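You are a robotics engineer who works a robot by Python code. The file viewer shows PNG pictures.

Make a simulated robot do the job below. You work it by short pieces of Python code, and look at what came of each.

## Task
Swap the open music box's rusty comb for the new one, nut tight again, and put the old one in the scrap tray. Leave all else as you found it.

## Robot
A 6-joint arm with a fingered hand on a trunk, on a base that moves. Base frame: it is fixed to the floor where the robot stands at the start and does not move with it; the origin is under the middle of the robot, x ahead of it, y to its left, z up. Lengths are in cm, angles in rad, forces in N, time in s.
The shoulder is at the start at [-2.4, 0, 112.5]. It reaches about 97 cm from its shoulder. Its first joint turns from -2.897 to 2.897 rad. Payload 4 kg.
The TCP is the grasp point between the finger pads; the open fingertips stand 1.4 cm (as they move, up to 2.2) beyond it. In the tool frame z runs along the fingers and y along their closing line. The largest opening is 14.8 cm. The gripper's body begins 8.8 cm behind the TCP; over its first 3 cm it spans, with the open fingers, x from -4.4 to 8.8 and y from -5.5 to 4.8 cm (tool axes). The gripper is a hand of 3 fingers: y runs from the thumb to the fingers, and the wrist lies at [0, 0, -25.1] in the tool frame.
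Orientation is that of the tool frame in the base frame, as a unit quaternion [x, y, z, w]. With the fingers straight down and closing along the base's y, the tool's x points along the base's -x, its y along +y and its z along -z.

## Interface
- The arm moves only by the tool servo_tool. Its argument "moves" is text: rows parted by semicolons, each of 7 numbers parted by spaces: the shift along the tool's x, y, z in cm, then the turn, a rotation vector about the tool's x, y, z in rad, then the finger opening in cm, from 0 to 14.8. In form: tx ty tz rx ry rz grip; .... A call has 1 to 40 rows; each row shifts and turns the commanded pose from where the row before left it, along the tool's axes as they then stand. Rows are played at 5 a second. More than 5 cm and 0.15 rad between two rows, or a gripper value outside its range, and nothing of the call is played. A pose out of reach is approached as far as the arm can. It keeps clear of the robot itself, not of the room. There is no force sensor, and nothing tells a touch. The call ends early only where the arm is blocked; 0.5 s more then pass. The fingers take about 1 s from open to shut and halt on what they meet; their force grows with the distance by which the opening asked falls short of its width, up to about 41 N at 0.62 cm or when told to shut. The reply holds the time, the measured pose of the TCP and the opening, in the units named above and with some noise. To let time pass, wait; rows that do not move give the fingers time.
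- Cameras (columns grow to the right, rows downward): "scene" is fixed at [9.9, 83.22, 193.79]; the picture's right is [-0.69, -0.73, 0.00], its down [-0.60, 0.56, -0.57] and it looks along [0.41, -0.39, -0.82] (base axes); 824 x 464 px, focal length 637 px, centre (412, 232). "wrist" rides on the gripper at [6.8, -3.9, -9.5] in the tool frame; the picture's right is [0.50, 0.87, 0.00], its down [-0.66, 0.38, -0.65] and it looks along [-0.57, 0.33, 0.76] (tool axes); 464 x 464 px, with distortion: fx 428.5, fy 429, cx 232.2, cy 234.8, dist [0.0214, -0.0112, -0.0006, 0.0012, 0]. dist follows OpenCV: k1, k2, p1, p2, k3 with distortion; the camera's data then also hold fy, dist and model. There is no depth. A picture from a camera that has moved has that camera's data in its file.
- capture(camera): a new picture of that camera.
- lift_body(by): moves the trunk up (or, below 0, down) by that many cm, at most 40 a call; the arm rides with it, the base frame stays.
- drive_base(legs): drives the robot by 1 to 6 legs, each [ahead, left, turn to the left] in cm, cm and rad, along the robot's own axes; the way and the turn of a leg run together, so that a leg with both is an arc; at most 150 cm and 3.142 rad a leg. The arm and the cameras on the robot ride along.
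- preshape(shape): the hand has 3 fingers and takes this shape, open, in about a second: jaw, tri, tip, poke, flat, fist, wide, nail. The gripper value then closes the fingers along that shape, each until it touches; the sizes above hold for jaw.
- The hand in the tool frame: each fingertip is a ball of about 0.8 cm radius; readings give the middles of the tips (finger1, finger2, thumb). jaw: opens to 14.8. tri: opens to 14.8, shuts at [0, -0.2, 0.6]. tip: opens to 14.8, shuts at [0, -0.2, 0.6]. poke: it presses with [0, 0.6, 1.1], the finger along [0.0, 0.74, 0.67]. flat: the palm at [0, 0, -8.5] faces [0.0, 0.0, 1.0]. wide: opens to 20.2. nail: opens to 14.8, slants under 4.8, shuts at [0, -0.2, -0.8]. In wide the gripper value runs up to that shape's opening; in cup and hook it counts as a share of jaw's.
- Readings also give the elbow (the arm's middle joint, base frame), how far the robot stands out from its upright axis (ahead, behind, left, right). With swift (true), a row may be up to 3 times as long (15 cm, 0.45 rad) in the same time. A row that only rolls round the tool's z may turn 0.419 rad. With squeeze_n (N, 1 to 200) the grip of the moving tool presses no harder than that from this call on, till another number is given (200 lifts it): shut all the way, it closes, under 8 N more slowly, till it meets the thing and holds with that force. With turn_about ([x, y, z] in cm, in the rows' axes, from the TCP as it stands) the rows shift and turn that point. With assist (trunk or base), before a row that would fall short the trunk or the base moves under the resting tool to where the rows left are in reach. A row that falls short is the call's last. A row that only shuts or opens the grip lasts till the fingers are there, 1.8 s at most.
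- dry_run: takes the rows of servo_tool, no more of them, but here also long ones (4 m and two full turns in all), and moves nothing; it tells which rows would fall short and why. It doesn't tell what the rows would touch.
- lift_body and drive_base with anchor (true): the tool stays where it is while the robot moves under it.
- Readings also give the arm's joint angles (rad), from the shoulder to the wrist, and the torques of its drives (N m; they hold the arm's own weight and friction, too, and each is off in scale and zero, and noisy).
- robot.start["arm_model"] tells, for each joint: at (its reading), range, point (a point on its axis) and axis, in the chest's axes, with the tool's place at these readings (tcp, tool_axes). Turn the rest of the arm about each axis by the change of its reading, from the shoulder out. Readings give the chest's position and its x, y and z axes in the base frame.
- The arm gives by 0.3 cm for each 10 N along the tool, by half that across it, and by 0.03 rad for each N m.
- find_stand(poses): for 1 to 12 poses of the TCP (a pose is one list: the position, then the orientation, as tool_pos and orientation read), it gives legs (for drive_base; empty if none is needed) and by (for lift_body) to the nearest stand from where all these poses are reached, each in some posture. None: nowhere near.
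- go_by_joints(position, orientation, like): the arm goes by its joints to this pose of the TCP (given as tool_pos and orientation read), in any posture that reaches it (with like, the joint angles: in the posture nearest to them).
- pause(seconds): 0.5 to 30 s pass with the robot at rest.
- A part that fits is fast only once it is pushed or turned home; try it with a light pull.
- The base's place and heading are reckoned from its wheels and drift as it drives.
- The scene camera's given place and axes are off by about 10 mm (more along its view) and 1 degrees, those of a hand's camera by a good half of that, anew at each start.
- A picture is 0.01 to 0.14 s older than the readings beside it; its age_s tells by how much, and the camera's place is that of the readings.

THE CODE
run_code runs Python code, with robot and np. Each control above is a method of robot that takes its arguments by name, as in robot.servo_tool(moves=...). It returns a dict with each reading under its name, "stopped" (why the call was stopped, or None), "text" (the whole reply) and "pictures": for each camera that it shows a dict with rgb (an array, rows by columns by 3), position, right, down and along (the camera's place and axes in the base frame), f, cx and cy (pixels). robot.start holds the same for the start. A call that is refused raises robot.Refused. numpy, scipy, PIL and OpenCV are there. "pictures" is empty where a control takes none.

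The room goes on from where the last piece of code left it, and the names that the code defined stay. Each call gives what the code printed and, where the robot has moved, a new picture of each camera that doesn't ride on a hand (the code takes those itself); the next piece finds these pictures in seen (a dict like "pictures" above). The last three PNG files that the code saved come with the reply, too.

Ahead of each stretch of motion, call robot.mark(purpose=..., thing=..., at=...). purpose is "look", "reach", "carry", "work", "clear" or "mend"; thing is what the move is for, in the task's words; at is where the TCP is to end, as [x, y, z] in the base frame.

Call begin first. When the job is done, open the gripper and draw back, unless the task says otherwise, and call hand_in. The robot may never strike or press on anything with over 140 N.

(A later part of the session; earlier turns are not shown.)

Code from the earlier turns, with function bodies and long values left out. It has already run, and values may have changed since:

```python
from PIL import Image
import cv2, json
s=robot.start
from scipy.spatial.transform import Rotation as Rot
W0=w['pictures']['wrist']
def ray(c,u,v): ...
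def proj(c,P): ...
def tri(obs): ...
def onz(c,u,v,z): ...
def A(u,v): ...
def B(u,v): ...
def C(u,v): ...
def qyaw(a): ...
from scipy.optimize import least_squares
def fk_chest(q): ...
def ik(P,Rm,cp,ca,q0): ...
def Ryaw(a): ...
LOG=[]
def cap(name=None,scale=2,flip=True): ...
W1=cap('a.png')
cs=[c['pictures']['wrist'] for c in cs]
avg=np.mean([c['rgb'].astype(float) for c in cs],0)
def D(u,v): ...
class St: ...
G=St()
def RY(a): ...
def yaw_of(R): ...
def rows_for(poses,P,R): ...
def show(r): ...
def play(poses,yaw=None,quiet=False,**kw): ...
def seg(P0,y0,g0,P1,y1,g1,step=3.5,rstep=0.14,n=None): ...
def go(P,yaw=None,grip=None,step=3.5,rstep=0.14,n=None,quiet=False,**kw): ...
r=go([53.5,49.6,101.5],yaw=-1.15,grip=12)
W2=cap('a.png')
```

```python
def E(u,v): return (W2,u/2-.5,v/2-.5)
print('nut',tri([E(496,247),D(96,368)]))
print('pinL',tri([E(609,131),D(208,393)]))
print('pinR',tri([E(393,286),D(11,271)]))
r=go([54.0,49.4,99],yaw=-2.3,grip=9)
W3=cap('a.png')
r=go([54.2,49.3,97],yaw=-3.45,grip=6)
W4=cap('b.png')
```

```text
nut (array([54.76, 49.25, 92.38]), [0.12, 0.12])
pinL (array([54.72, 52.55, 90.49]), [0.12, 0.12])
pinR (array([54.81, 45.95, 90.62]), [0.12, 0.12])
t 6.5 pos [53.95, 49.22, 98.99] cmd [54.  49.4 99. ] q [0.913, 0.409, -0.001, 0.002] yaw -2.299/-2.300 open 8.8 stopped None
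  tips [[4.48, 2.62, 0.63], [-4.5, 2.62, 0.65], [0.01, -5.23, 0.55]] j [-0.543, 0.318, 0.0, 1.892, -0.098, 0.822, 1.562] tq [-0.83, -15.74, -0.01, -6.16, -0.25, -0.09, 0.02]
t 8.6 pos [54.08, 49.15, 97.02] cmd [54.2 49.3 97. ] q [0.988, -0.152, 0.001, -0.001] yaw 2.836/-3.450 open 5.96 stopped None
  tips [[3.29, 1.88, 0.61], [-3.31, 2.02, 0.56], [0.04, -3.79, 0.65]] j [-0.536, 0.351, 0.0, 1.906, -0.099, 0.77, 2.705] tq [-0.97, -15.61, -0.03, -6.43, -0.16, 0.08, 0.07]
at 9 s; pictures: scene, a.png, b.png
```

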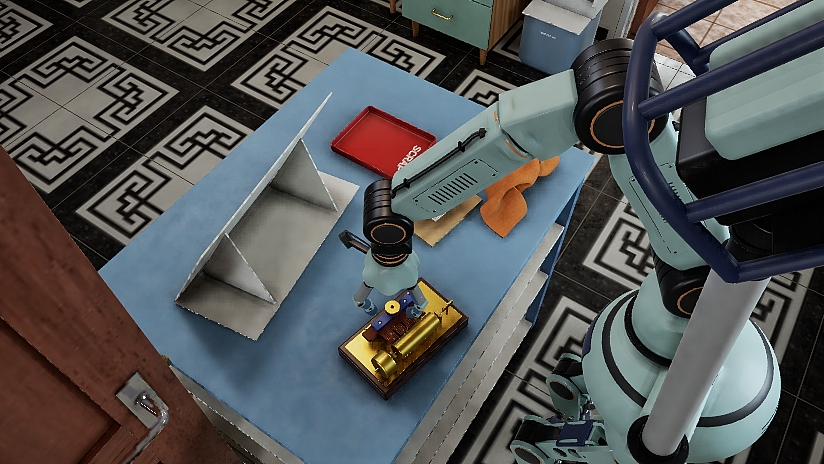

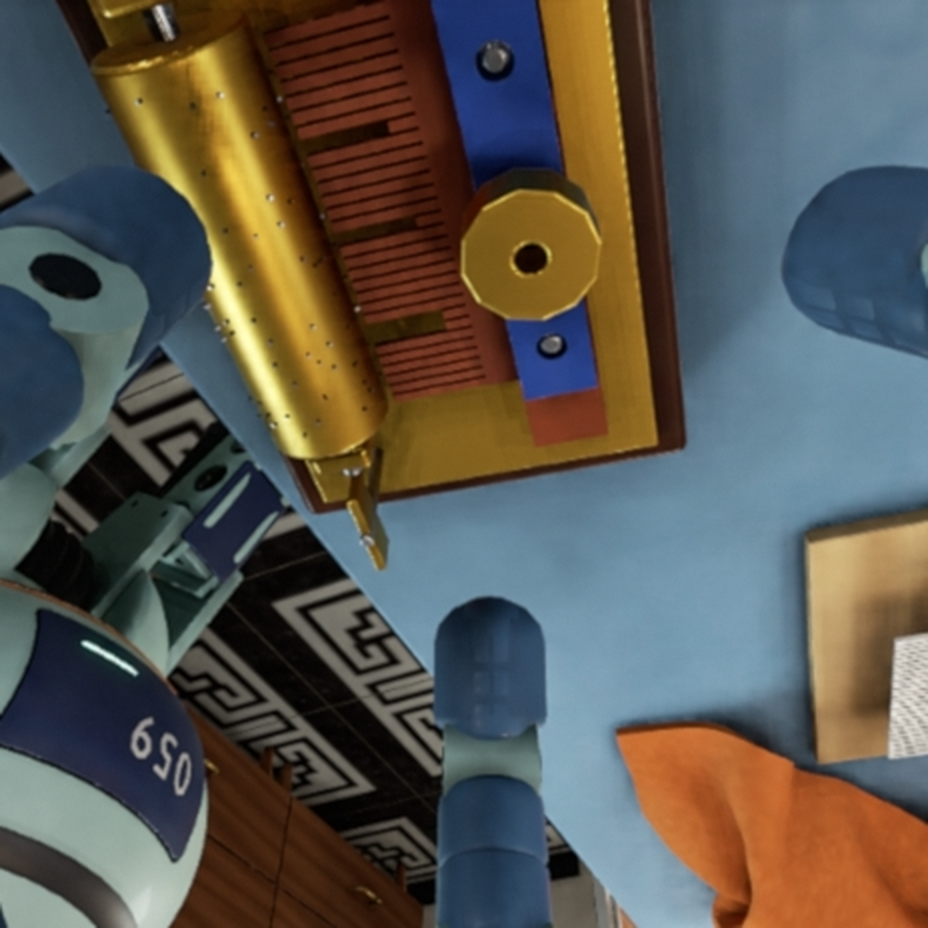

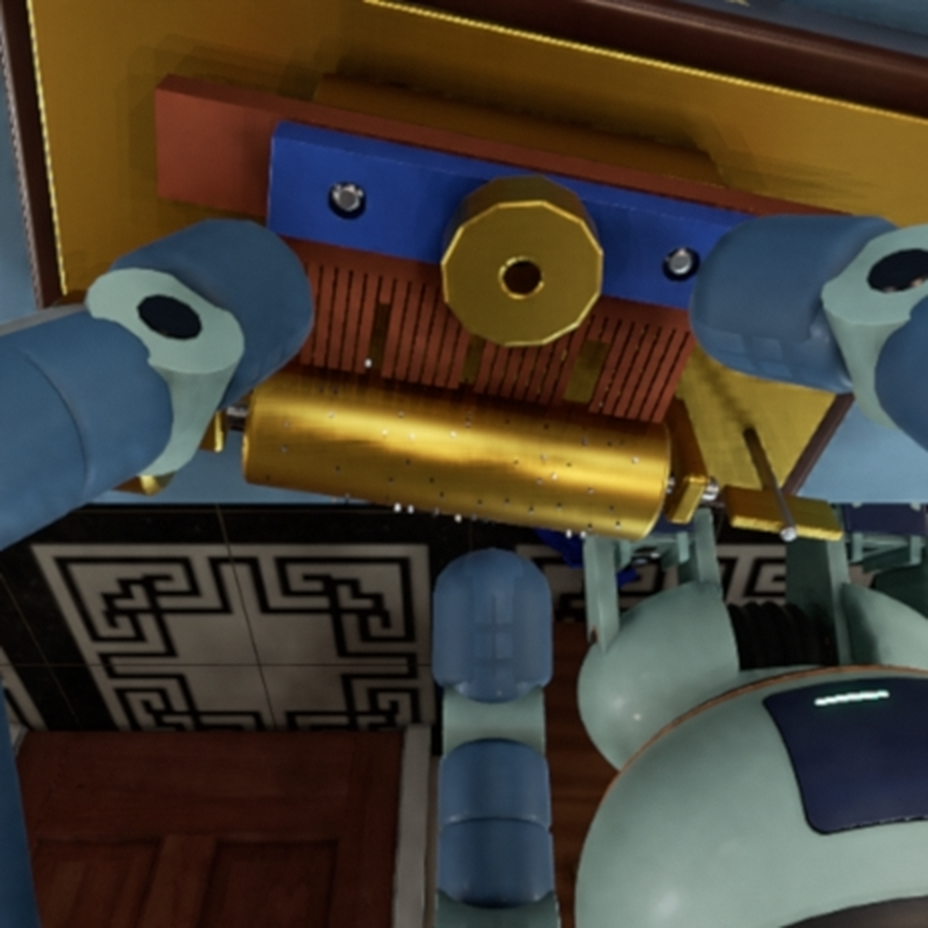

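```python
def zoom(c,box,sc,name,pts=None,lines=None,gamma=1.0,grid=10):
    x0,y0,x1,y1=box
    img=c['rgb'].astype(np.float32)
    M=np.array([[1/sc,0,x0],[0,1/sc,y0]])
    z=cv2.warpAffine(img,M,(int((x1-x0)*sc),int((y1-y0)*sc)),flags=cv2.INTER_CUBIC|cv2.WARP_INVERSE_MAP)
    z=(np.clip(z/255,0,1)**gamma*255).astype(np.uint8).copy()
    if pts is not None:
        for u,v in pts:
            cv2.drawMarker(z,(int(round((u-x0)*sc)),int(round((v-y0)*sc))),(0,255,0),cv2.MARKER_CROSS,12,1)
    if lines is not None:
        for L in lines:
            cv2.polylines(z,[np.round((np.array(L)-[x0,y0])*sc*16).astype(np.int32)],False,(0,255,0),1,cv2.LINE_AA,4)
    if name: Image.fromarray(z).save(name)
    return z
zoom(W2,(110,0,410,220),4,'a.png')
zoom(W3,(150,0,370,260),4,'b.png')
zoom(W4,(60,20,380,220),4,'c.png',gamma=.7)
```

```text
at 9 s; pictures: a.png, b.png, c.png
```

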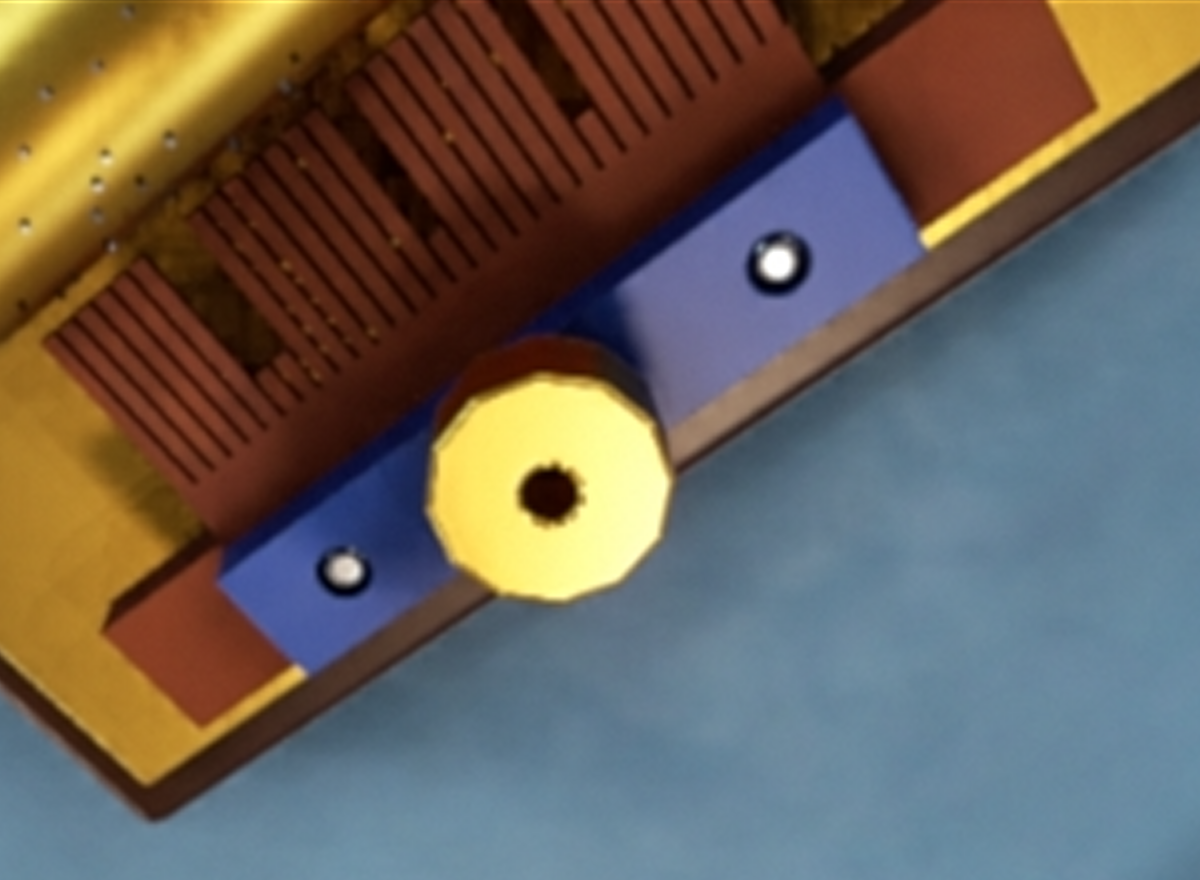

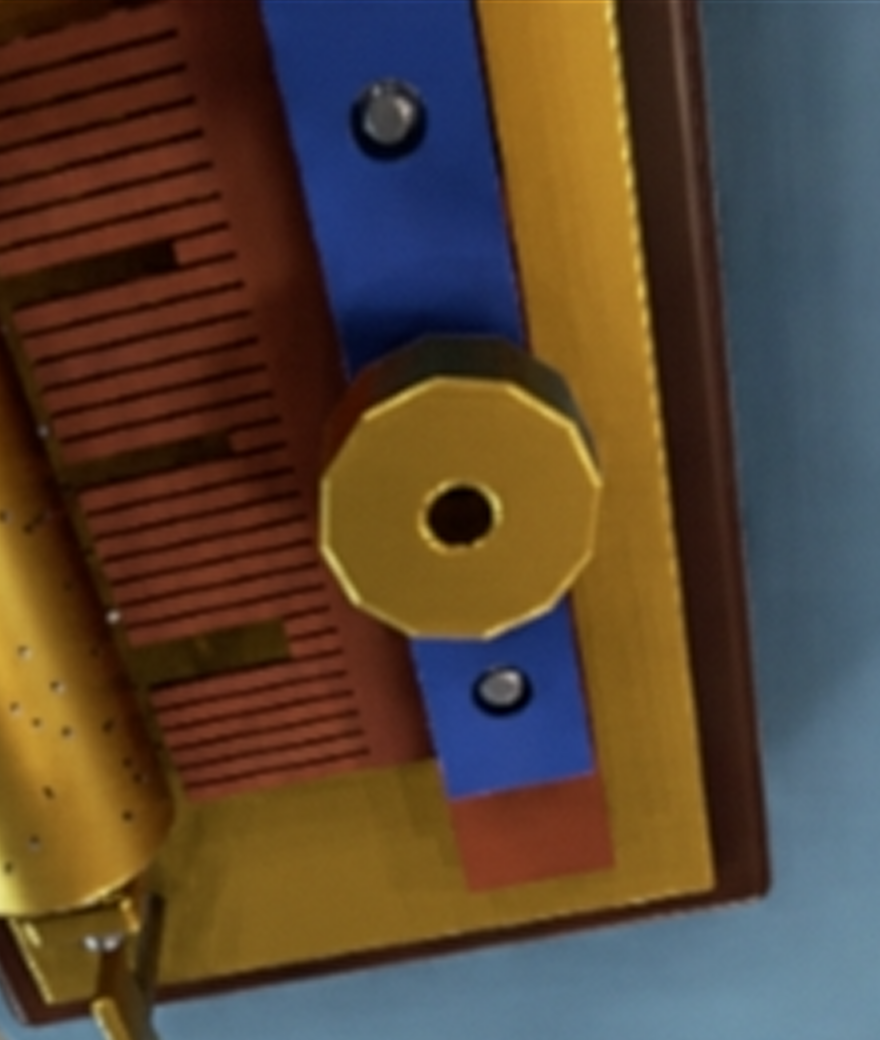

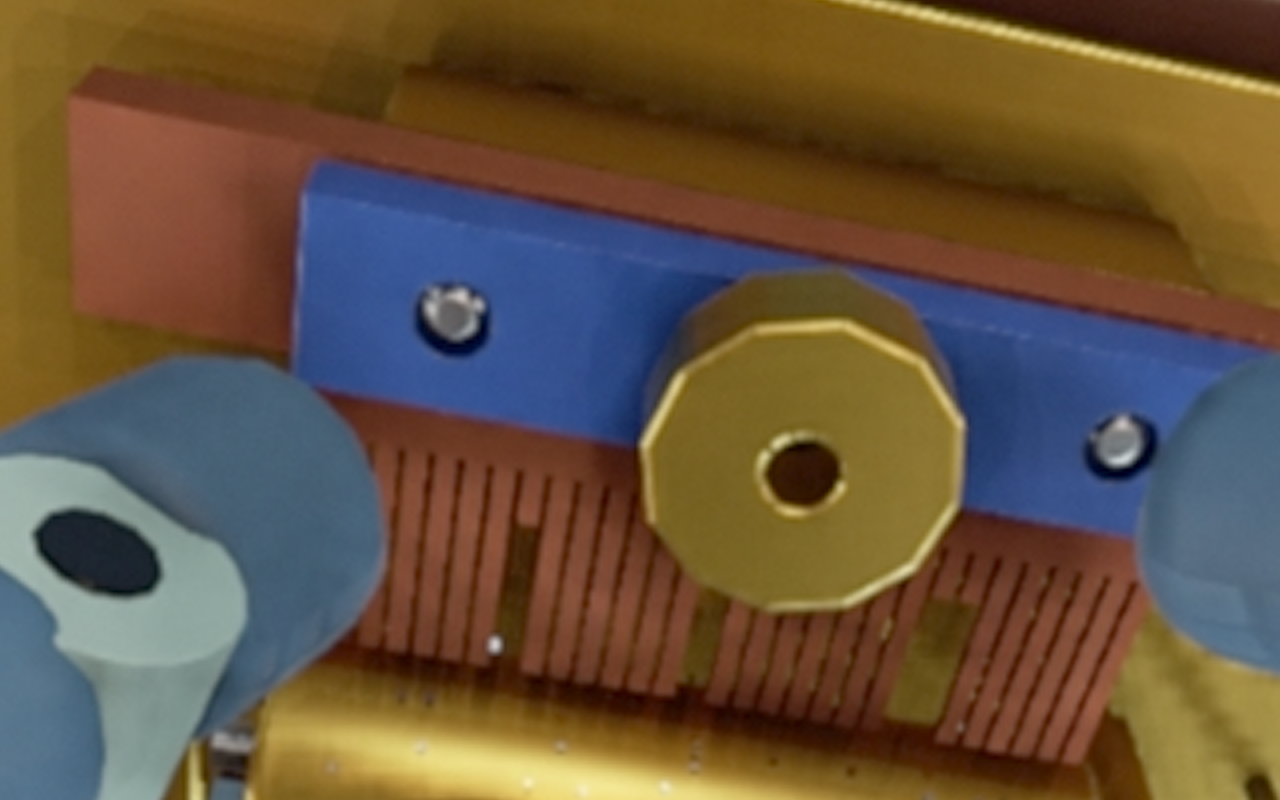

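```python
OBS=[]
def add(c,d,x0=0,y0=0,sc=1,off=0):
    for k,(X,Y) in d.items(): OBS.append((c,k,x0+X/sc+off,y0+Y/sc+off))
add(W1,dict(nut=(285,802),hL=(622,881),hR=(33,517),bLF=(778,905),bLB=(692,998),eLF=(962,960),eLB=(866,1060),tR=(130,60)),0,50,6,-.42)
add(W2,dict(nut=(551,494),hL=(778,263),hR=(344,572),bLF=(851,114),bLB=(928,254),bRF=(218,581),bRB=(309,678),eLB=(1097,105),eRF=(102,631),eRB=(203,727),pRB=(147,785),tR=(43,344)),110,0,4)
add(W3,dict(nut=(460,515),hL=(388,120),hR=(502,691),bRF=(450,799),bRB=(594,772),eRF=(469,891),eRB=(613,865),pRB=(713,887),tR=(187,803)),150,0,4)
add(W4,dict(nut=(801,474),hL=(453,320),hR=(1121,447),bLB=(304,192),eLB=(70,97),eLF=(77,312),tR=(1082,765)),60,20,4)
add(W2,dict(cNL=(252,533),cNR=(37,684)),0,0,2,-.25)
add(W3,dict(cNL=(808,540),cNR=(817,763)),0,0,2,-.25)
# nominal camera in tool frame
CT=np.array([6.8,-3.9,-9.5])
R0t=Rot.from_quat(s['orientation']).as_matrix()
print('cam in tool',R0t.T@(W0['position']-np.array(s['tool_pos'])))
CT=np.array([6.83,-3.94,-9.5])
CRn=np.array([[.5,.8660,0],[-.6556,.3785,-.6534],[-.5659,.3267,.7570]]).T
u_,_,v_=np.linalg.svd(CRn);CRn=u_@v_
def Rc(c): 
    M=np.array([c['right'],c['down'],c['along']]).T;u_,_,v_=np.linalg.svd(M);return u_@v_
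def toolpose(c):
    Rt=Rc(c)@CRn.T;return c['position']-Rt@CT,Rt
for c in (W0,W1,W2,W3,W4): print(toolpose(c)[0].round(2),Rot.from_matrix(toolpose(c)[1]).as_quat().round(4))
def corr(c,x,dp=None):
    P,Rt=toolpose(c)
    if dp is not None: P=P+dp[:3];Rt=Rot.from_rotvec(dp[3:]).as_matrix()@Rt
    R=Rt@Rot.from_rotvec(x[3:6]).as_matrix()@CRn
    d=dict(c);d['position']=P+Rt@(CT+x[:3]);d['right'],d['down'],d['along']=R.T;d['P']=P;d['Rt']=Rt
    return d
def bundle(OBS,tipobs=[],sp=0.04,sr=0.002,verbose=True):
    names=sorted({o[1] for o in OBS});cams=[]
    for o in OBS:
        if not any(o[0] is c for c in cams): cams.append(o[0])
    ci=[[i for i,c in enumerate(cams) if c is o[0]][0] for o in OBS]
    P0=np.array([tri([(o[0],o[2],o[3]) for o in OBS if o[1]==n])[0] for n in names])
    nc=len(cams)
    def f(x):
        dp=x[6:6+6*nc].reshape(-1,6);P=x[6+6*nc:].reshape(-1,3)
        cc=[corr(c,x,dp[i]) for i,c in enumerate(cams)]
        res=[(proj(cc[i],P[names.index(o[1])])[0]-o[2:])/0.5 for i,o in zip(ci,OBS)]
        tr=[]
        for c,tip,u,v in tipobs:
            k=corr(c,x);o,d=ray(k,u,v);T=k['P']+k['Rt']@np.array(tip)
            tr.append((np.linalg.norm(np.cross(T-o,d))-0.8)/0.1)
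        return np.r_[np.ravel(res),x[:3]/0.5,x[3:6]/0.01,(dp[:,:3]/sp).ravel(),(dp[:,3:]/sr).ravel(),tr]
    r=least_squares(f,np.r_[np.zeros(6+6*nc),P0.ravel()])
    x=r.x;P=dict(zip(names,x[6+6*nc:].reshape(-1,3)))
    if verbose:
        cov=np.linalg.inv(r.jac.T@r.jac)
        print('cal',x[:6].round(4),'sd',np.sqrt(np.diag(cov))[:6].round(4),'rms px',np.sqrt(np.mean(r.fun[:2*len(OBS)]**2))*.5)
        print(x[6:6+6*nc].reshape(-1,6).round(3))
        for n in names: print(n,P[n].round(2))
        if tipobs: print('tips',r.fun[-len(tipobs):].round(2)*.1)
    return x[:6],P
CAL,PT=bundle(OBS)
def ballring(k,T,rad=.8):
    d=T-k['position'];L=np.linalg.norm(d);d=d/L;a=np.cross(d,[0,0,1.]);a/=np.linalg.norm(a);b=np.cross(d,a)
    t=np.linspace(0,2*np.pi,50)
    return proj(k,T+rad*(np.outer(np.cos(t),a)+np.outer(np.sin(t),b)))
def tipsat(r_): return [[.866*r_,.5*r_,.6],[-.866*r_,.5*r_,.6],[0,-r_,.6]]
for c,r_,nm in ((W4,3.8,'a.png'),(W3,5.2,'b.png')):
    k=corr(c,CAL)
    zoom(c,(0,40,464,400),2.7,nm,lines=[ballring(k,k['P']+k['Rt']@np.array(t)) for t in tipsat(r_)],gamma=.7)
```

```text
cam in tool [ 6.87 -3.86 -9.52]
[ 27.76  29.32 104.25] [ 5.e-04  1.e+00 -3.e-04 -0.e+00]
[ 42.48  52.97 104.11] [-1.130e-01  9.936e-01 -1.600e-03 -3.000e-04]
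[ 53.38  49.37 101.53] [ 0.5455  0.8381 -0.0015  0.001 ]
[53.99 49.04 99.02] [9.127e-01 4.087e-01 4.000e-04 1.400e-03]
[53.9  49.22 96.94] [ 9.883e-01 -1.525e-01  1.300e-03  2.000e-04]
cal [-0.324  -0.1196  0.0469  0.0047 -0.0057  0.0186] sd [0.0925 0.0757 0.4999 0.0027 0.0035 0.0058] rms px 0.21758351754086808
[[-0.003 -0.027  0.019 -0.002 -0.    -0.   ]
 [ 0.11   0.022  0.005  0.001 -0.002  0.001]
 [-0.127  0.076 -0.021  0.     0.002 -0.001]
 [ 0.02  -0.071 -0.003 -0.    -0.    -0.001]]
bLB [55.44 53.34 91.49]
bLF [53.67 53.36 91.49]
bRB [55.5  44.18 91.43]
bRF [53.72 44.17 91.42]
cNL [62.8  29.84 84.46]
cNR [63.7  12.97 84.68]
eLB [55.5  55.54 90.63]
eLF [53.54 55.52 90.68]
eRB [55.57 42.02 90.6 ]
eRF [53.62 41.95 90.54]
hL [54.54 51.96 91.47]
hR [54.57 45.61 91.5 ]
nut [54.56 48.79 93.18]
pRB [57.12 38.72 87.56]
tR [50.36 44.36 90.75]
at 9 s; pictures: a.png, b.png
```

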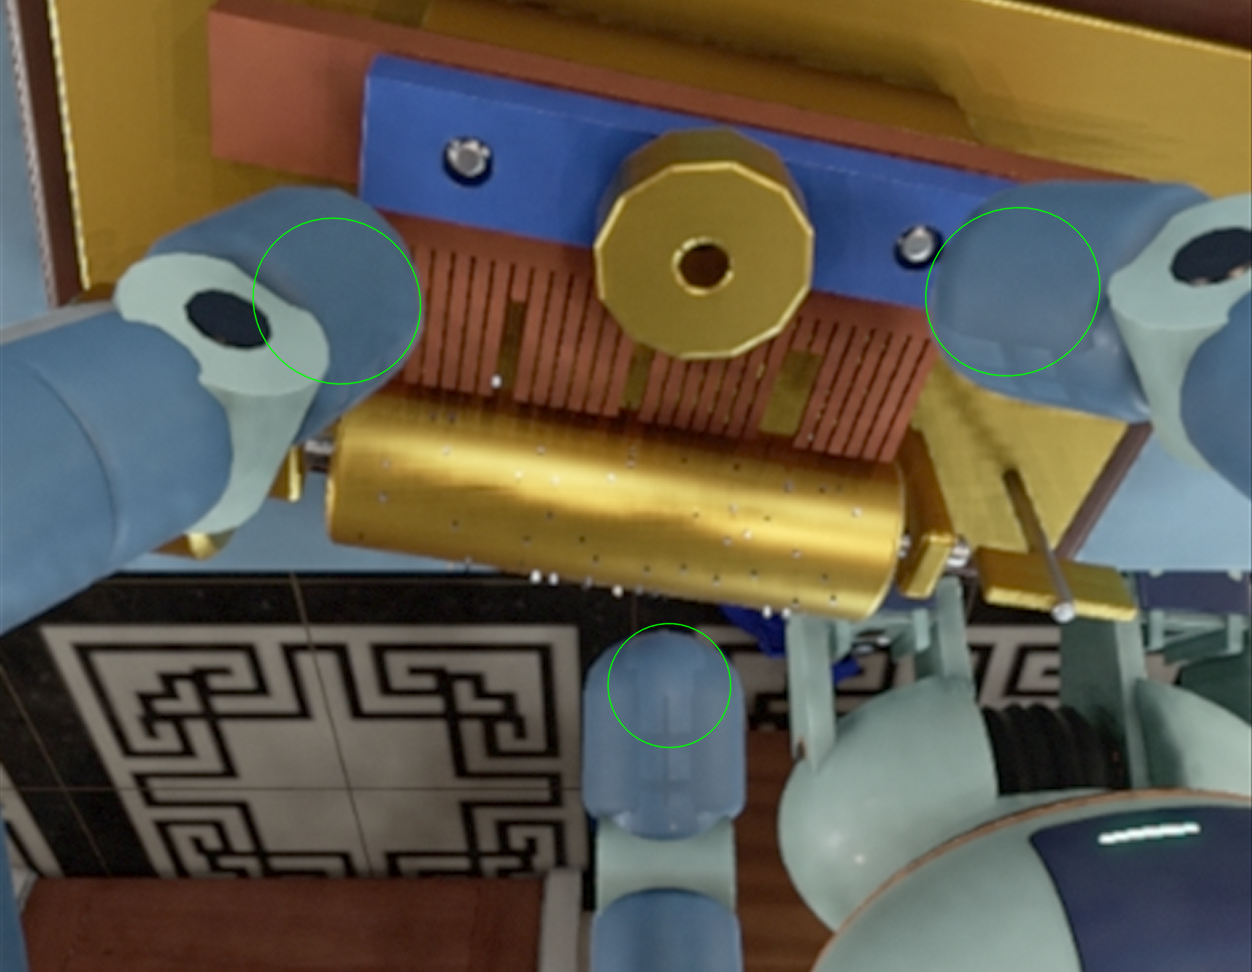

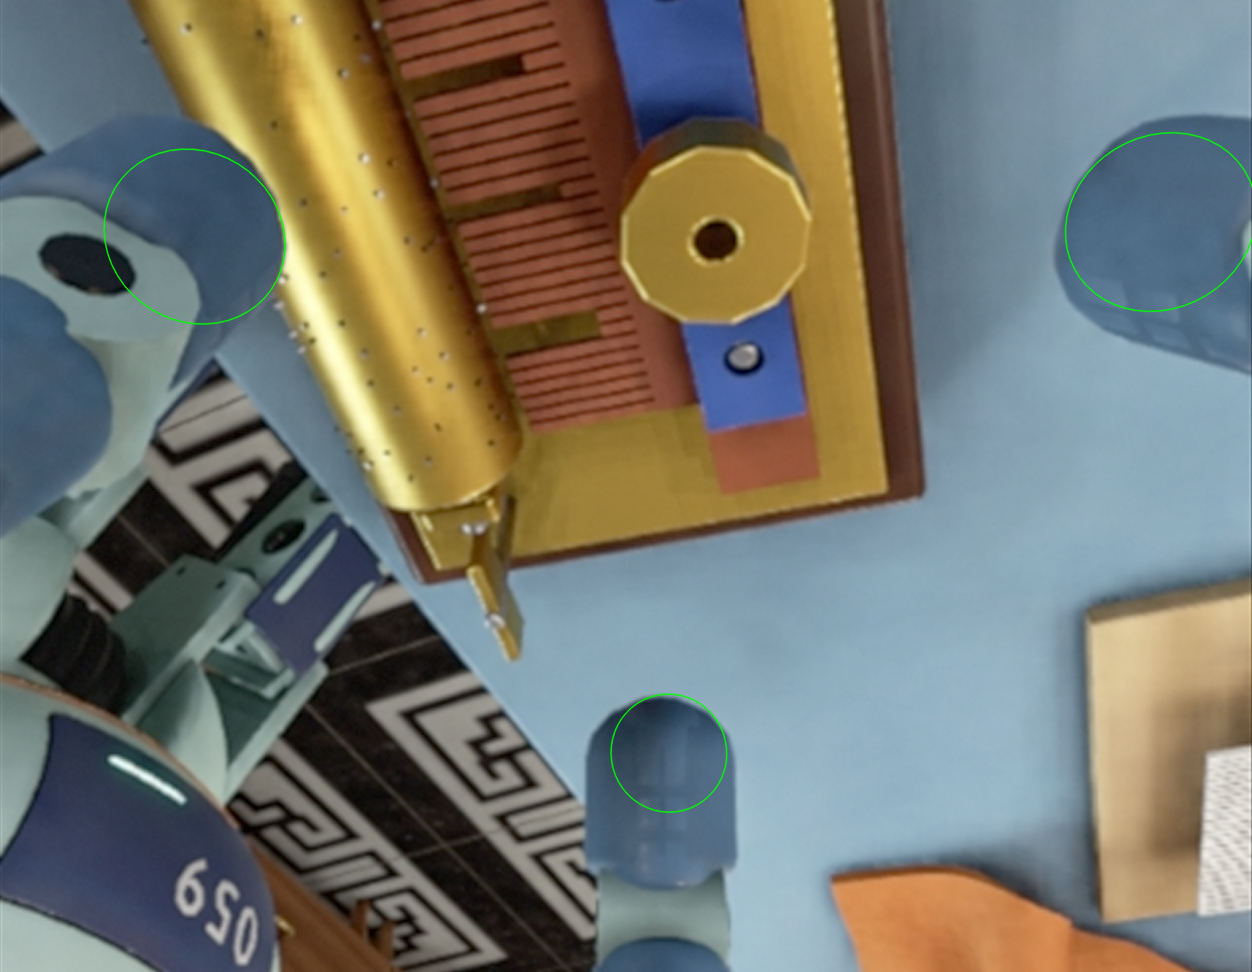

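```python
# blend pose readings for the prior
def setpose(c,reading,cmd):
    Pc,Rt=toolpose(c)
    c['_d']=(np.array(reading)+Pc+np.array(cmd))/3-Pc
_tp=toolpose
def toolpose(c):
    Rt=Rc(c)@CRn.T;return c['position']-Rt@CT+c.get('_d',0),Rt
print(W4.keys())
k=corr(W4,CAL)
V=[(756,321),(840,322),(917,366),(962,430),(957,510),(912,570),(848,608),(770,607),(700,580),(655,520),(643,447),(680,373)]
VP=np.array([onz(k,60+X/4,20+Y/4,93.15) for X,Y in V]);cen=VP.mean(0)
ang=np.arctan2(VP[:,1]-cen[1],VP[:,0]-cen[0])
print(cen,np.hypot(*(VP-cen)[:,:2].T).round(2),np.degrees(ang).round(0),np.degrees(np.angle(np.exp(12j*ang).mean())/12))
print('thumb direction deg',np.degrees(G.yaw)-90)
```

```text
dict_keys(['position', 'right', 'down', 'along', 'f', 'cx', 'cy', 'fy', 'dist', 'model', 'age_s', 'rgb'])
[54.505 48.85  93.15 ] [1.44 1.39 1.33 1.38 1.38 1.37 1.4  1.34 1.36 1.34 1.39 1.4 ] [  29.    2.  -30.  -61.  -92. -121. -149. -179.  151.  120.   90.   60.] -0.05930379574058483
thumb direction deg -287.67043932013405
at 9 s; pictures: none, as the robot has not moved
```

```python
G.P=G.P+np.array([-0.1,-0.19,0.02])
robot.mark(purpose='reach',thing='nut',at=[54.55,48.8,93.3])
ps=seg(G.P,G.yaw,G.grip,[54.55,48.8,95.2],-3.403,4.6,n=2)+seg([54.55,48.8,95.2],-3.403,4.6,[54.55,48.8,93.3],-3.403,4.4,n=3)
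r=play(ps,-3.403)
def cap(name=None,scale=2):
    w=robot.capture(camera='wrist');c=w['pictures']['wrist'];LOG.append(c)
    setpose(c,G.last['tool_pos'],G.P);c['tips']=G.last['fingertips']
    if name: Image.fromarray(c['rgb']).resize((464*scale,464*scale),Image.LANCZOS).save(name)
    return c
W5=cap()
k=corr(W5,CAL);print(k['P'])
t=np.radians(np.arange(0,361,30))
def ring(cen,r_,z,t=t): return np.c_[cen[0]+r_*np.cos(t),cen[1]+r_*np.sin(t),np.full(len(t),z)]
zoom(W5,(60,60,420,360),3.4,'a.png',lines=[ballring(k,k['P']+k['Rt']@np.array(t_)) for t_ in tipsat(3.0)]+[proj(k,ring(PT['nut'],1.38,93.18))],pts=proj(k,[PT[n] for n in PT]),gamma=.7)
```

```text
t 9.9 pos [54.6, 48.79, 93.35] cmd [54.55 48.8  93.3 ] q [0.991, -0.13, 0.001, 0.0] yaw 2.881/-3.403 open 4.33 stopped None
  tips [[2.51, 1.54, 0.61], [-2.5, 1.46, 0.61], [0.03, -2.93, 0.63]] j [-0.518, 0.415, 0.0, 1.923, -0.105, 0.688, 2.653] tq [-0.63, -16.22, 0.17, -5.56, -0.24, -0.07, 0.09]
[54.49467998 48.82620474 93.35662462]
at 10 s; pictures: scene, a.png
```

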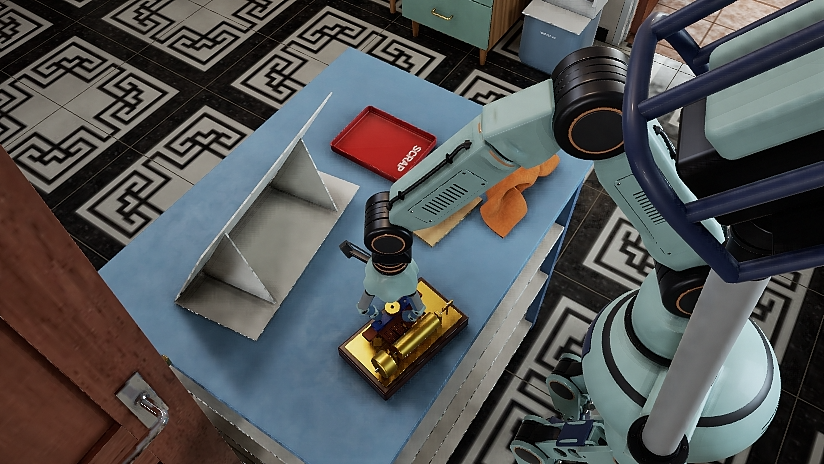

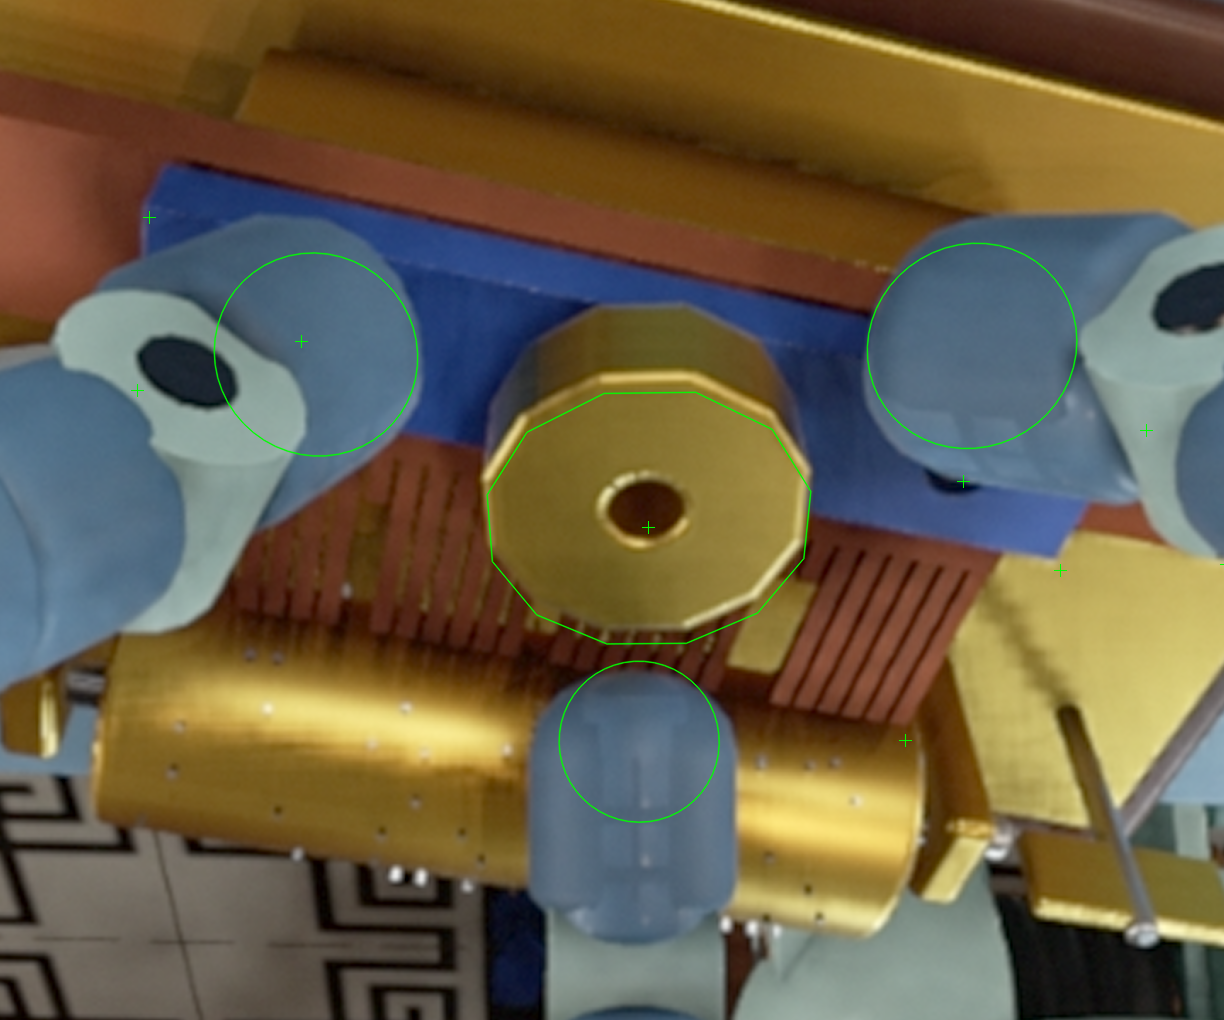

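```python
off=np.array([-0.1,-0.19,0.02])
setpose(W1,[42.5,52.81,104.19],np.array([42.5,52.81,104.19])+off*0)
setpose(W2,[53.51,49.45,101.6],np.array([53.5,49.6,101.5])+off)
setpose(W3,[53.95,49.22,98.99],np.array([54,49.4,99])+off)
setpose(W4,[54.08,49.15,97.02],np.array([54.2,49.3,97])+off)
add(W5,dict(nut=(644,510),bLB=(143,207),bRF=(1056,557),tR=(906,724)),60,60,3.4)
CAL,PT=bundle(OBS,sp=0.07,sr=0.002)
k=corr(W5,CAL)
zoom(W5,(60,60,420,360),3.4,'a.png',lines=[ballring(k,k['P']+k['Rt']@np.array(t_)) for t_ in tipsat(2.95)]+[proj(k,ring(PT['nut'],1.38,PT['nut'][2]))],pts=proj(k,[PT[n] for n in PT]),gamma=.7)
```

```text
cal [-0.38   -0.1158  0.0032  0.0051 -0.0054  0.0124] sd [0.1046 0.0872 0.4998 0.0026 0.0035 0.007 ] rms px 0.219090952290811
[[-0.039 -0.039  0.028 -0.001  0.    -0.   ]
 [ 0.094  0.008 -0.03   0.    -0.001  0.001]
 [-0.054  0.022 -0.02  -0.     0.    -0.001]
 [-0.004  0.018 -0.052  0.001 -0.     0.001]
 [ 0.004 -0.01   0.074 -0.001  0.001 -0.002]]
bLB [55.45 53.36 91.56]
bLF [53.7  53.37 91.52]
bRB [55.59 44.21 91.47]
bRF [53.81 44.2  91.47]
cNL [63.02 29.83 84.41]
cNR [64.04 12.86 84.62]
eLB [55.51 55.56 90.68]
eLF [53.55 55.53 90.72]
eRB [55.67 42.04 90.64]
eRF [53.73 41.97 90.57]
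hL [54.58 51.98 91.51]
hR [54.66 45.62 91.52]
nut [54.62 48.8  93.21]
pRB [57.25 38.73 87.56]
tR [50.45 44.33 90.73]
at 10 s; pictures: a.png
```

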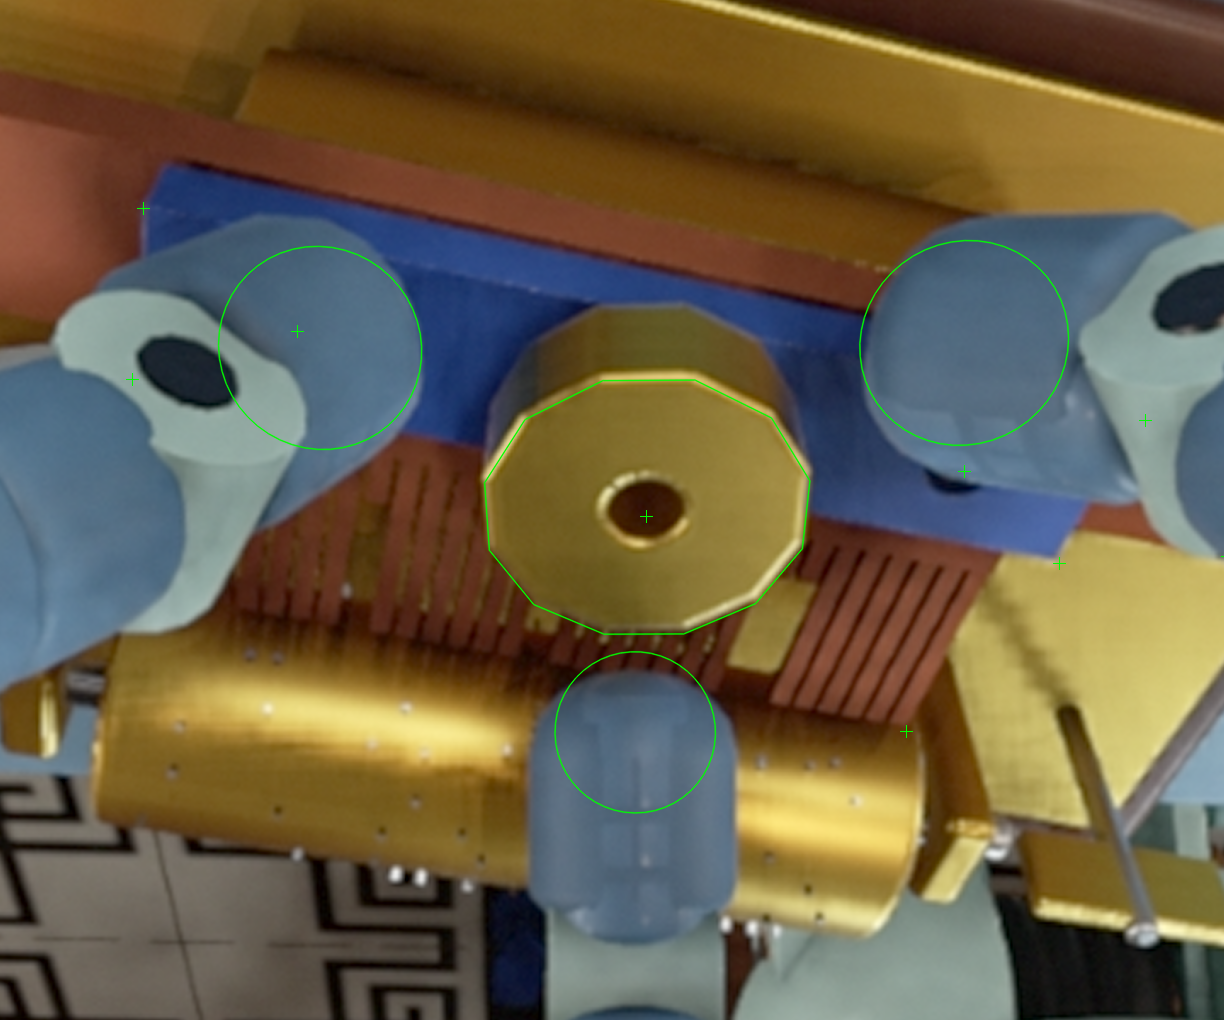

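```python
robot.mark(purpose='work',thing='nut',at=[54.6,48.8,93.3])
r=go([54.6,48.8,93.3],grip=0,n=1,squeeze_n=30)
W6=cap()
r=go(G.P,yaw=G.yaw+0.6,n=4)
W7=cap()
def view(c,name,box=(60,60,420,360),sc=3.4,**kw):
    k=corr(c,CAL)
    return zoom(c,box,sc,name,pts=proj(k,[PT[n] for n in PT]),gamma=.7,**kw)
view(W6,'a.png');view(W7,'b.png')
```

```text
t 11.2 pos [54.59, 48.78, 93.31] cmd [54.6 48.8 93.3] q [0.991, -0.13, 0.001, 0.0] yaw 2.881/-3.403 open 2.17 stopped None
  tips [[1.74, 1.03, 0.59], [-1.5, 0.8, 0.47], [0.06, -1.9, 0.57]] j [-0.518, 0.415, 0.0, 1.925, -0.105, 0.686, 2.653] tq [-0.37, -16.84, 0.15, -5.74, -0.25, 0.06, 0.06]
t 12.5 pos [54.64, 48.69, 93.37] cmd [54.6 48.8 93.3] q [0.986, 0.169, 0.002, -0.001] yaw -2.802/-2.803 open 2.18 stopped None
  tips [[1.57, 1.09, 0.51], [-1.5, 0.8, 0.47], [0.03, -1.81, 0.6]] j [-0.518, 0.415, 0.0, 1.927, -0.105, 0.682, 2.051] tq [-0.84, -16.89, 0.1, -5.71, -0.1, -0.11, 0.02]
at 12 s; pictures: scene, a.png, b.png
```

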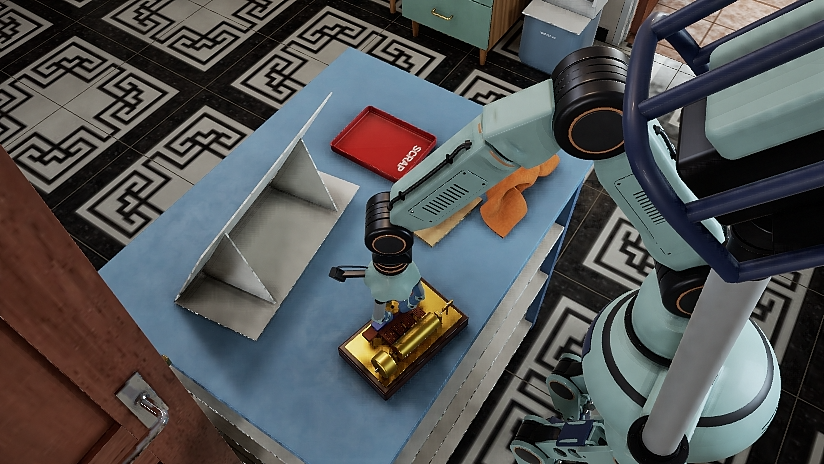

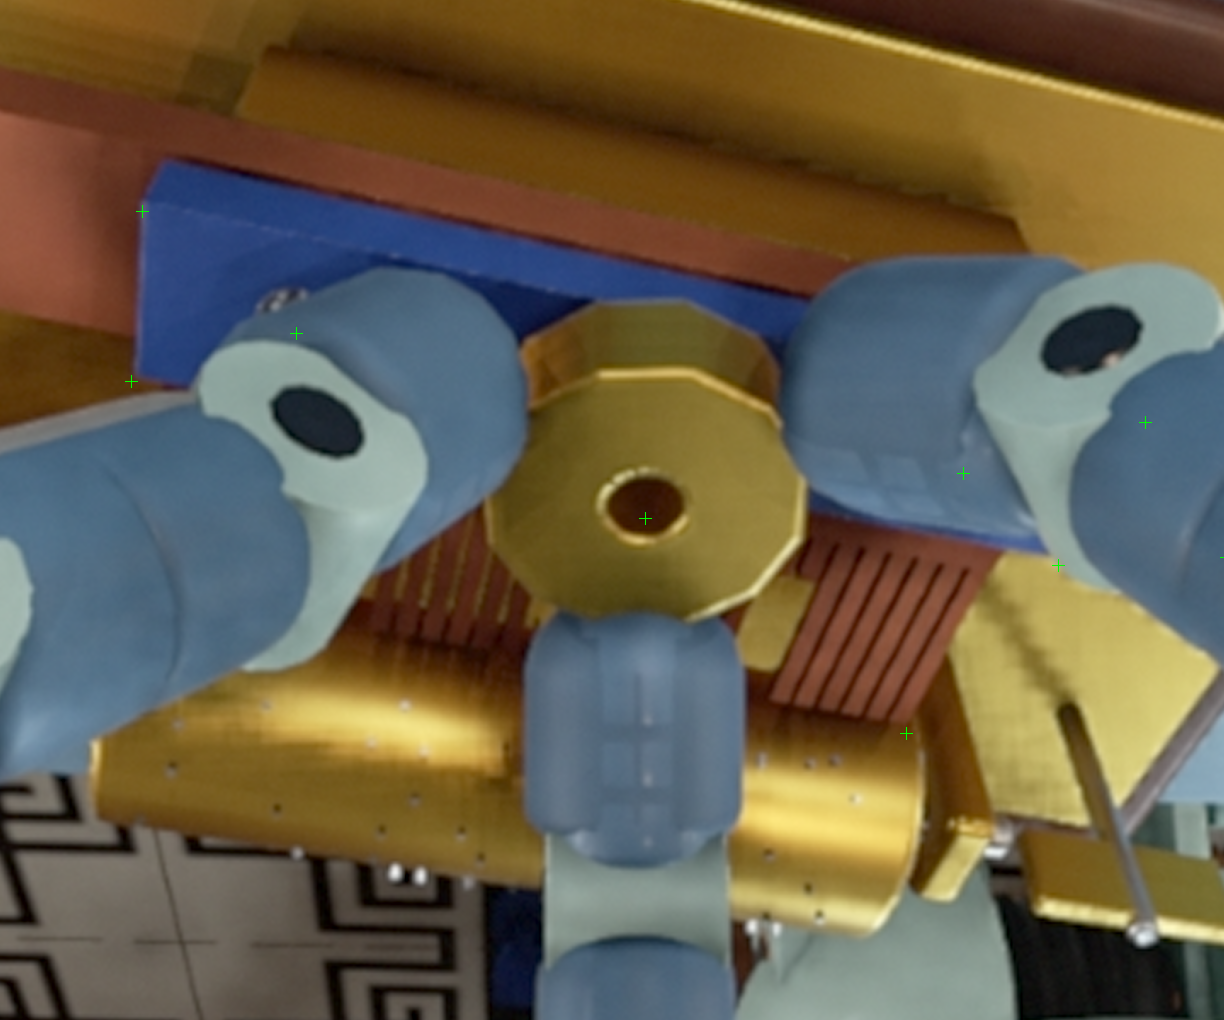

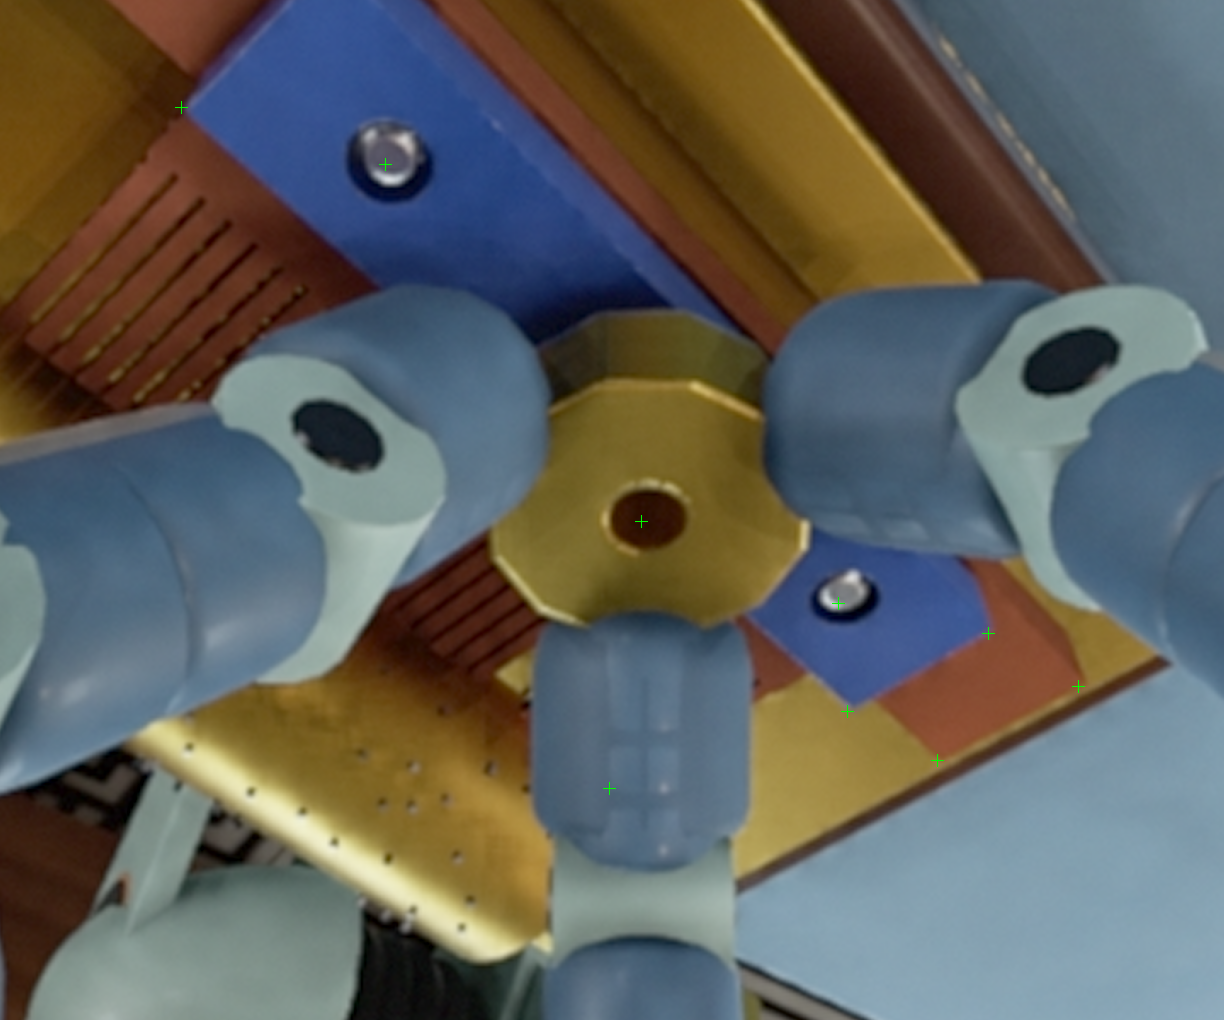

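```python
Y0=-3.403
def spin(dy,dz,rate=0.3,**kw):
    # pure roll rows may be larger; keep small rises in separate interleaved rows
    n=int(np.ceil(abs(dy)/rate))
    return go(G.P+[0,0,dz],yaw=G.yaw+dy,n=n,**kw)
try:
    r=spin(2.4,0.07,squeeze_n=16)
except robot.Refused as e:
    print('refused',e)
    r=spin(2.4,0.07,rate=0.148,squeeze_n=16)
W8=cap();view(W8,'a.png')
```

```text
t 14.5 pos [54.69, 48.82, 93.43] cmd [54.6  48.8  93.37] q [0.199, 0.98, -0.001, 0.001] yaw -0.401/-0.403 open 2.22 stopped None
  tips [[1.6, 0.97, 0.52], [-1.5, 0.8, 0.47], [0.03, -1.81, 0.6]] j [-0.517, 0.419, 0.0, 1.92, -0.106, 0.689, -0.349] tq [-2.27, -16.45, 0.16, -4.7, 0.17, 0.63, 0.07]
at 14 s; pictures: scene, a.png
```

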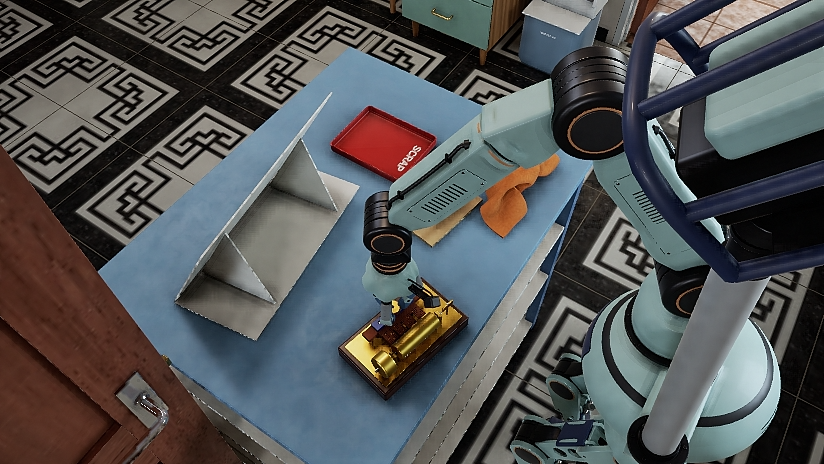

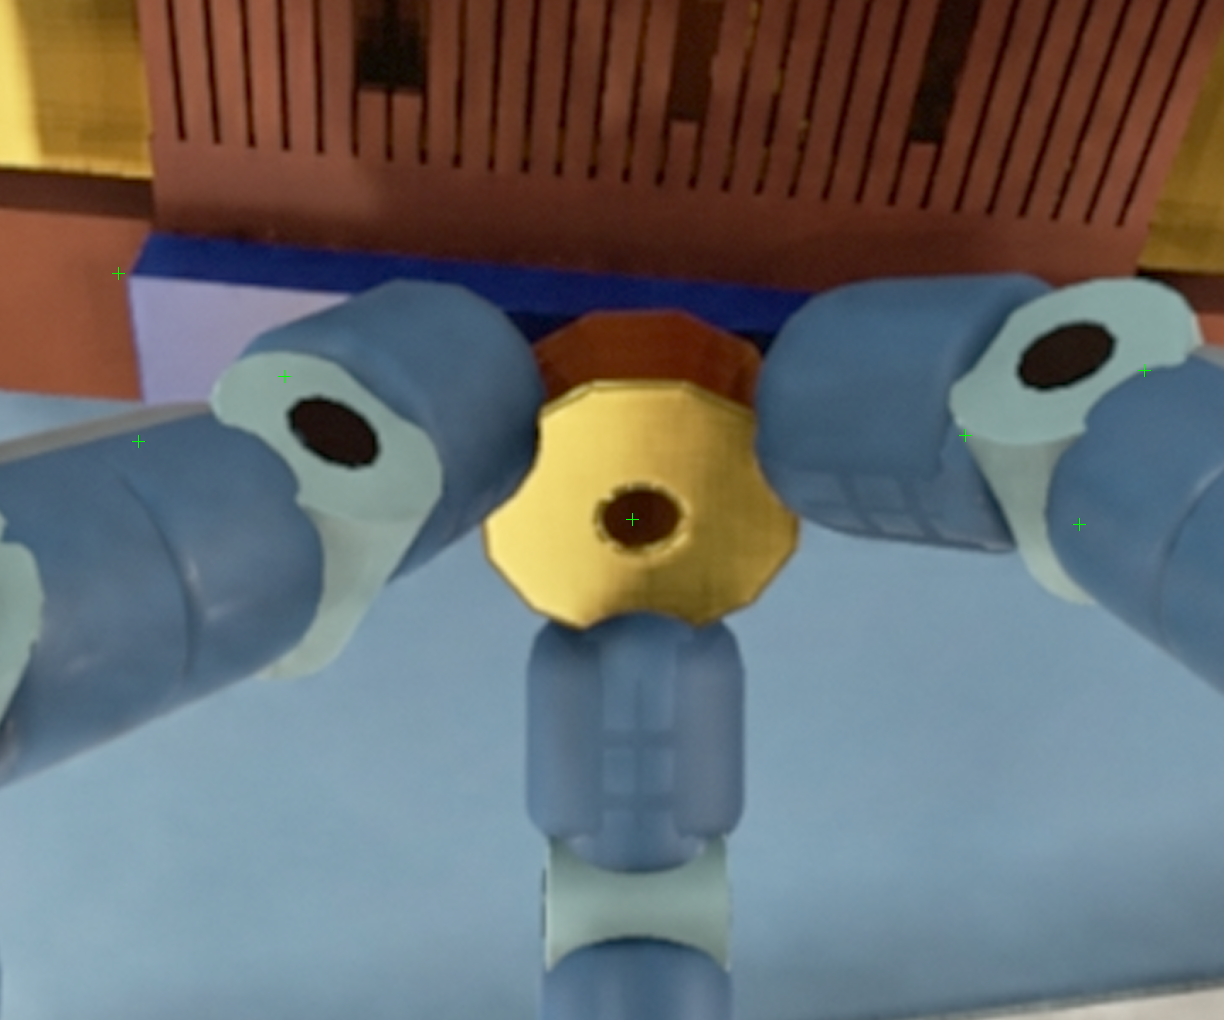

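```python
r=spin(2.45,0.08)
W9=cap();view(W9,'a.png')
```

```text
t 16.8 pos [54.52, 48.81, 93.48] cmd [54.6  48.8  93.45] q [0.854, -0.52, 0.001, -0.001] yaw 2.048/2.047 open 2.18 stopped None
  tips [[1.72, 0.94, 0.6], [-1.5, 0.8, 0.47], [0.02, -1.85, 0.56]] j [-0.52, 0.415, 0.0, 1.923, -0.105, 0.686, -2.796] tq [-1.13, -16.2, 0.02, -6.86, -0.4, -0.28, -0.01]
Traceback (most recent call last):
  File "code17", line 3, in <module>
    W9=cap();view(W9,'a.png')
             ~~~~^^^^^^^^^^^^
  File "code15", line 9, in view
    return zoom(c,box,sc,name,pts=proj(k,[PT[n] for n in PT]),gamma=.7,**kw)
  File "code10", line 10, in zoom
    cv2.drawMarker(z,(int(round((u-x0)*sc)),int(round((v-y0)*sc))),(0,255,0),cv2.MARKER_CROSS,12,1)
    ~~~~~~~~~~~~~~^^^^^^^^^^^^^^^^^^^^^^^^^^^^^^^^^^^^^^^^^^^^^^^^^^^^^^^^^^^^^^^^^^^^^^^^^^^^^^^^^
cv2.error: OpenCV(4.12.0) :-1: error: (-5:Bad argument) in function 'drawMarker'
> Overload resolution failed:
>  - Can't parse 'position'. Sequence item with index 0 has a wrong type
>  - Can't parse 'position'. Sequence item with index 0 has a wrong type
at 17 s; pictures: scene
```

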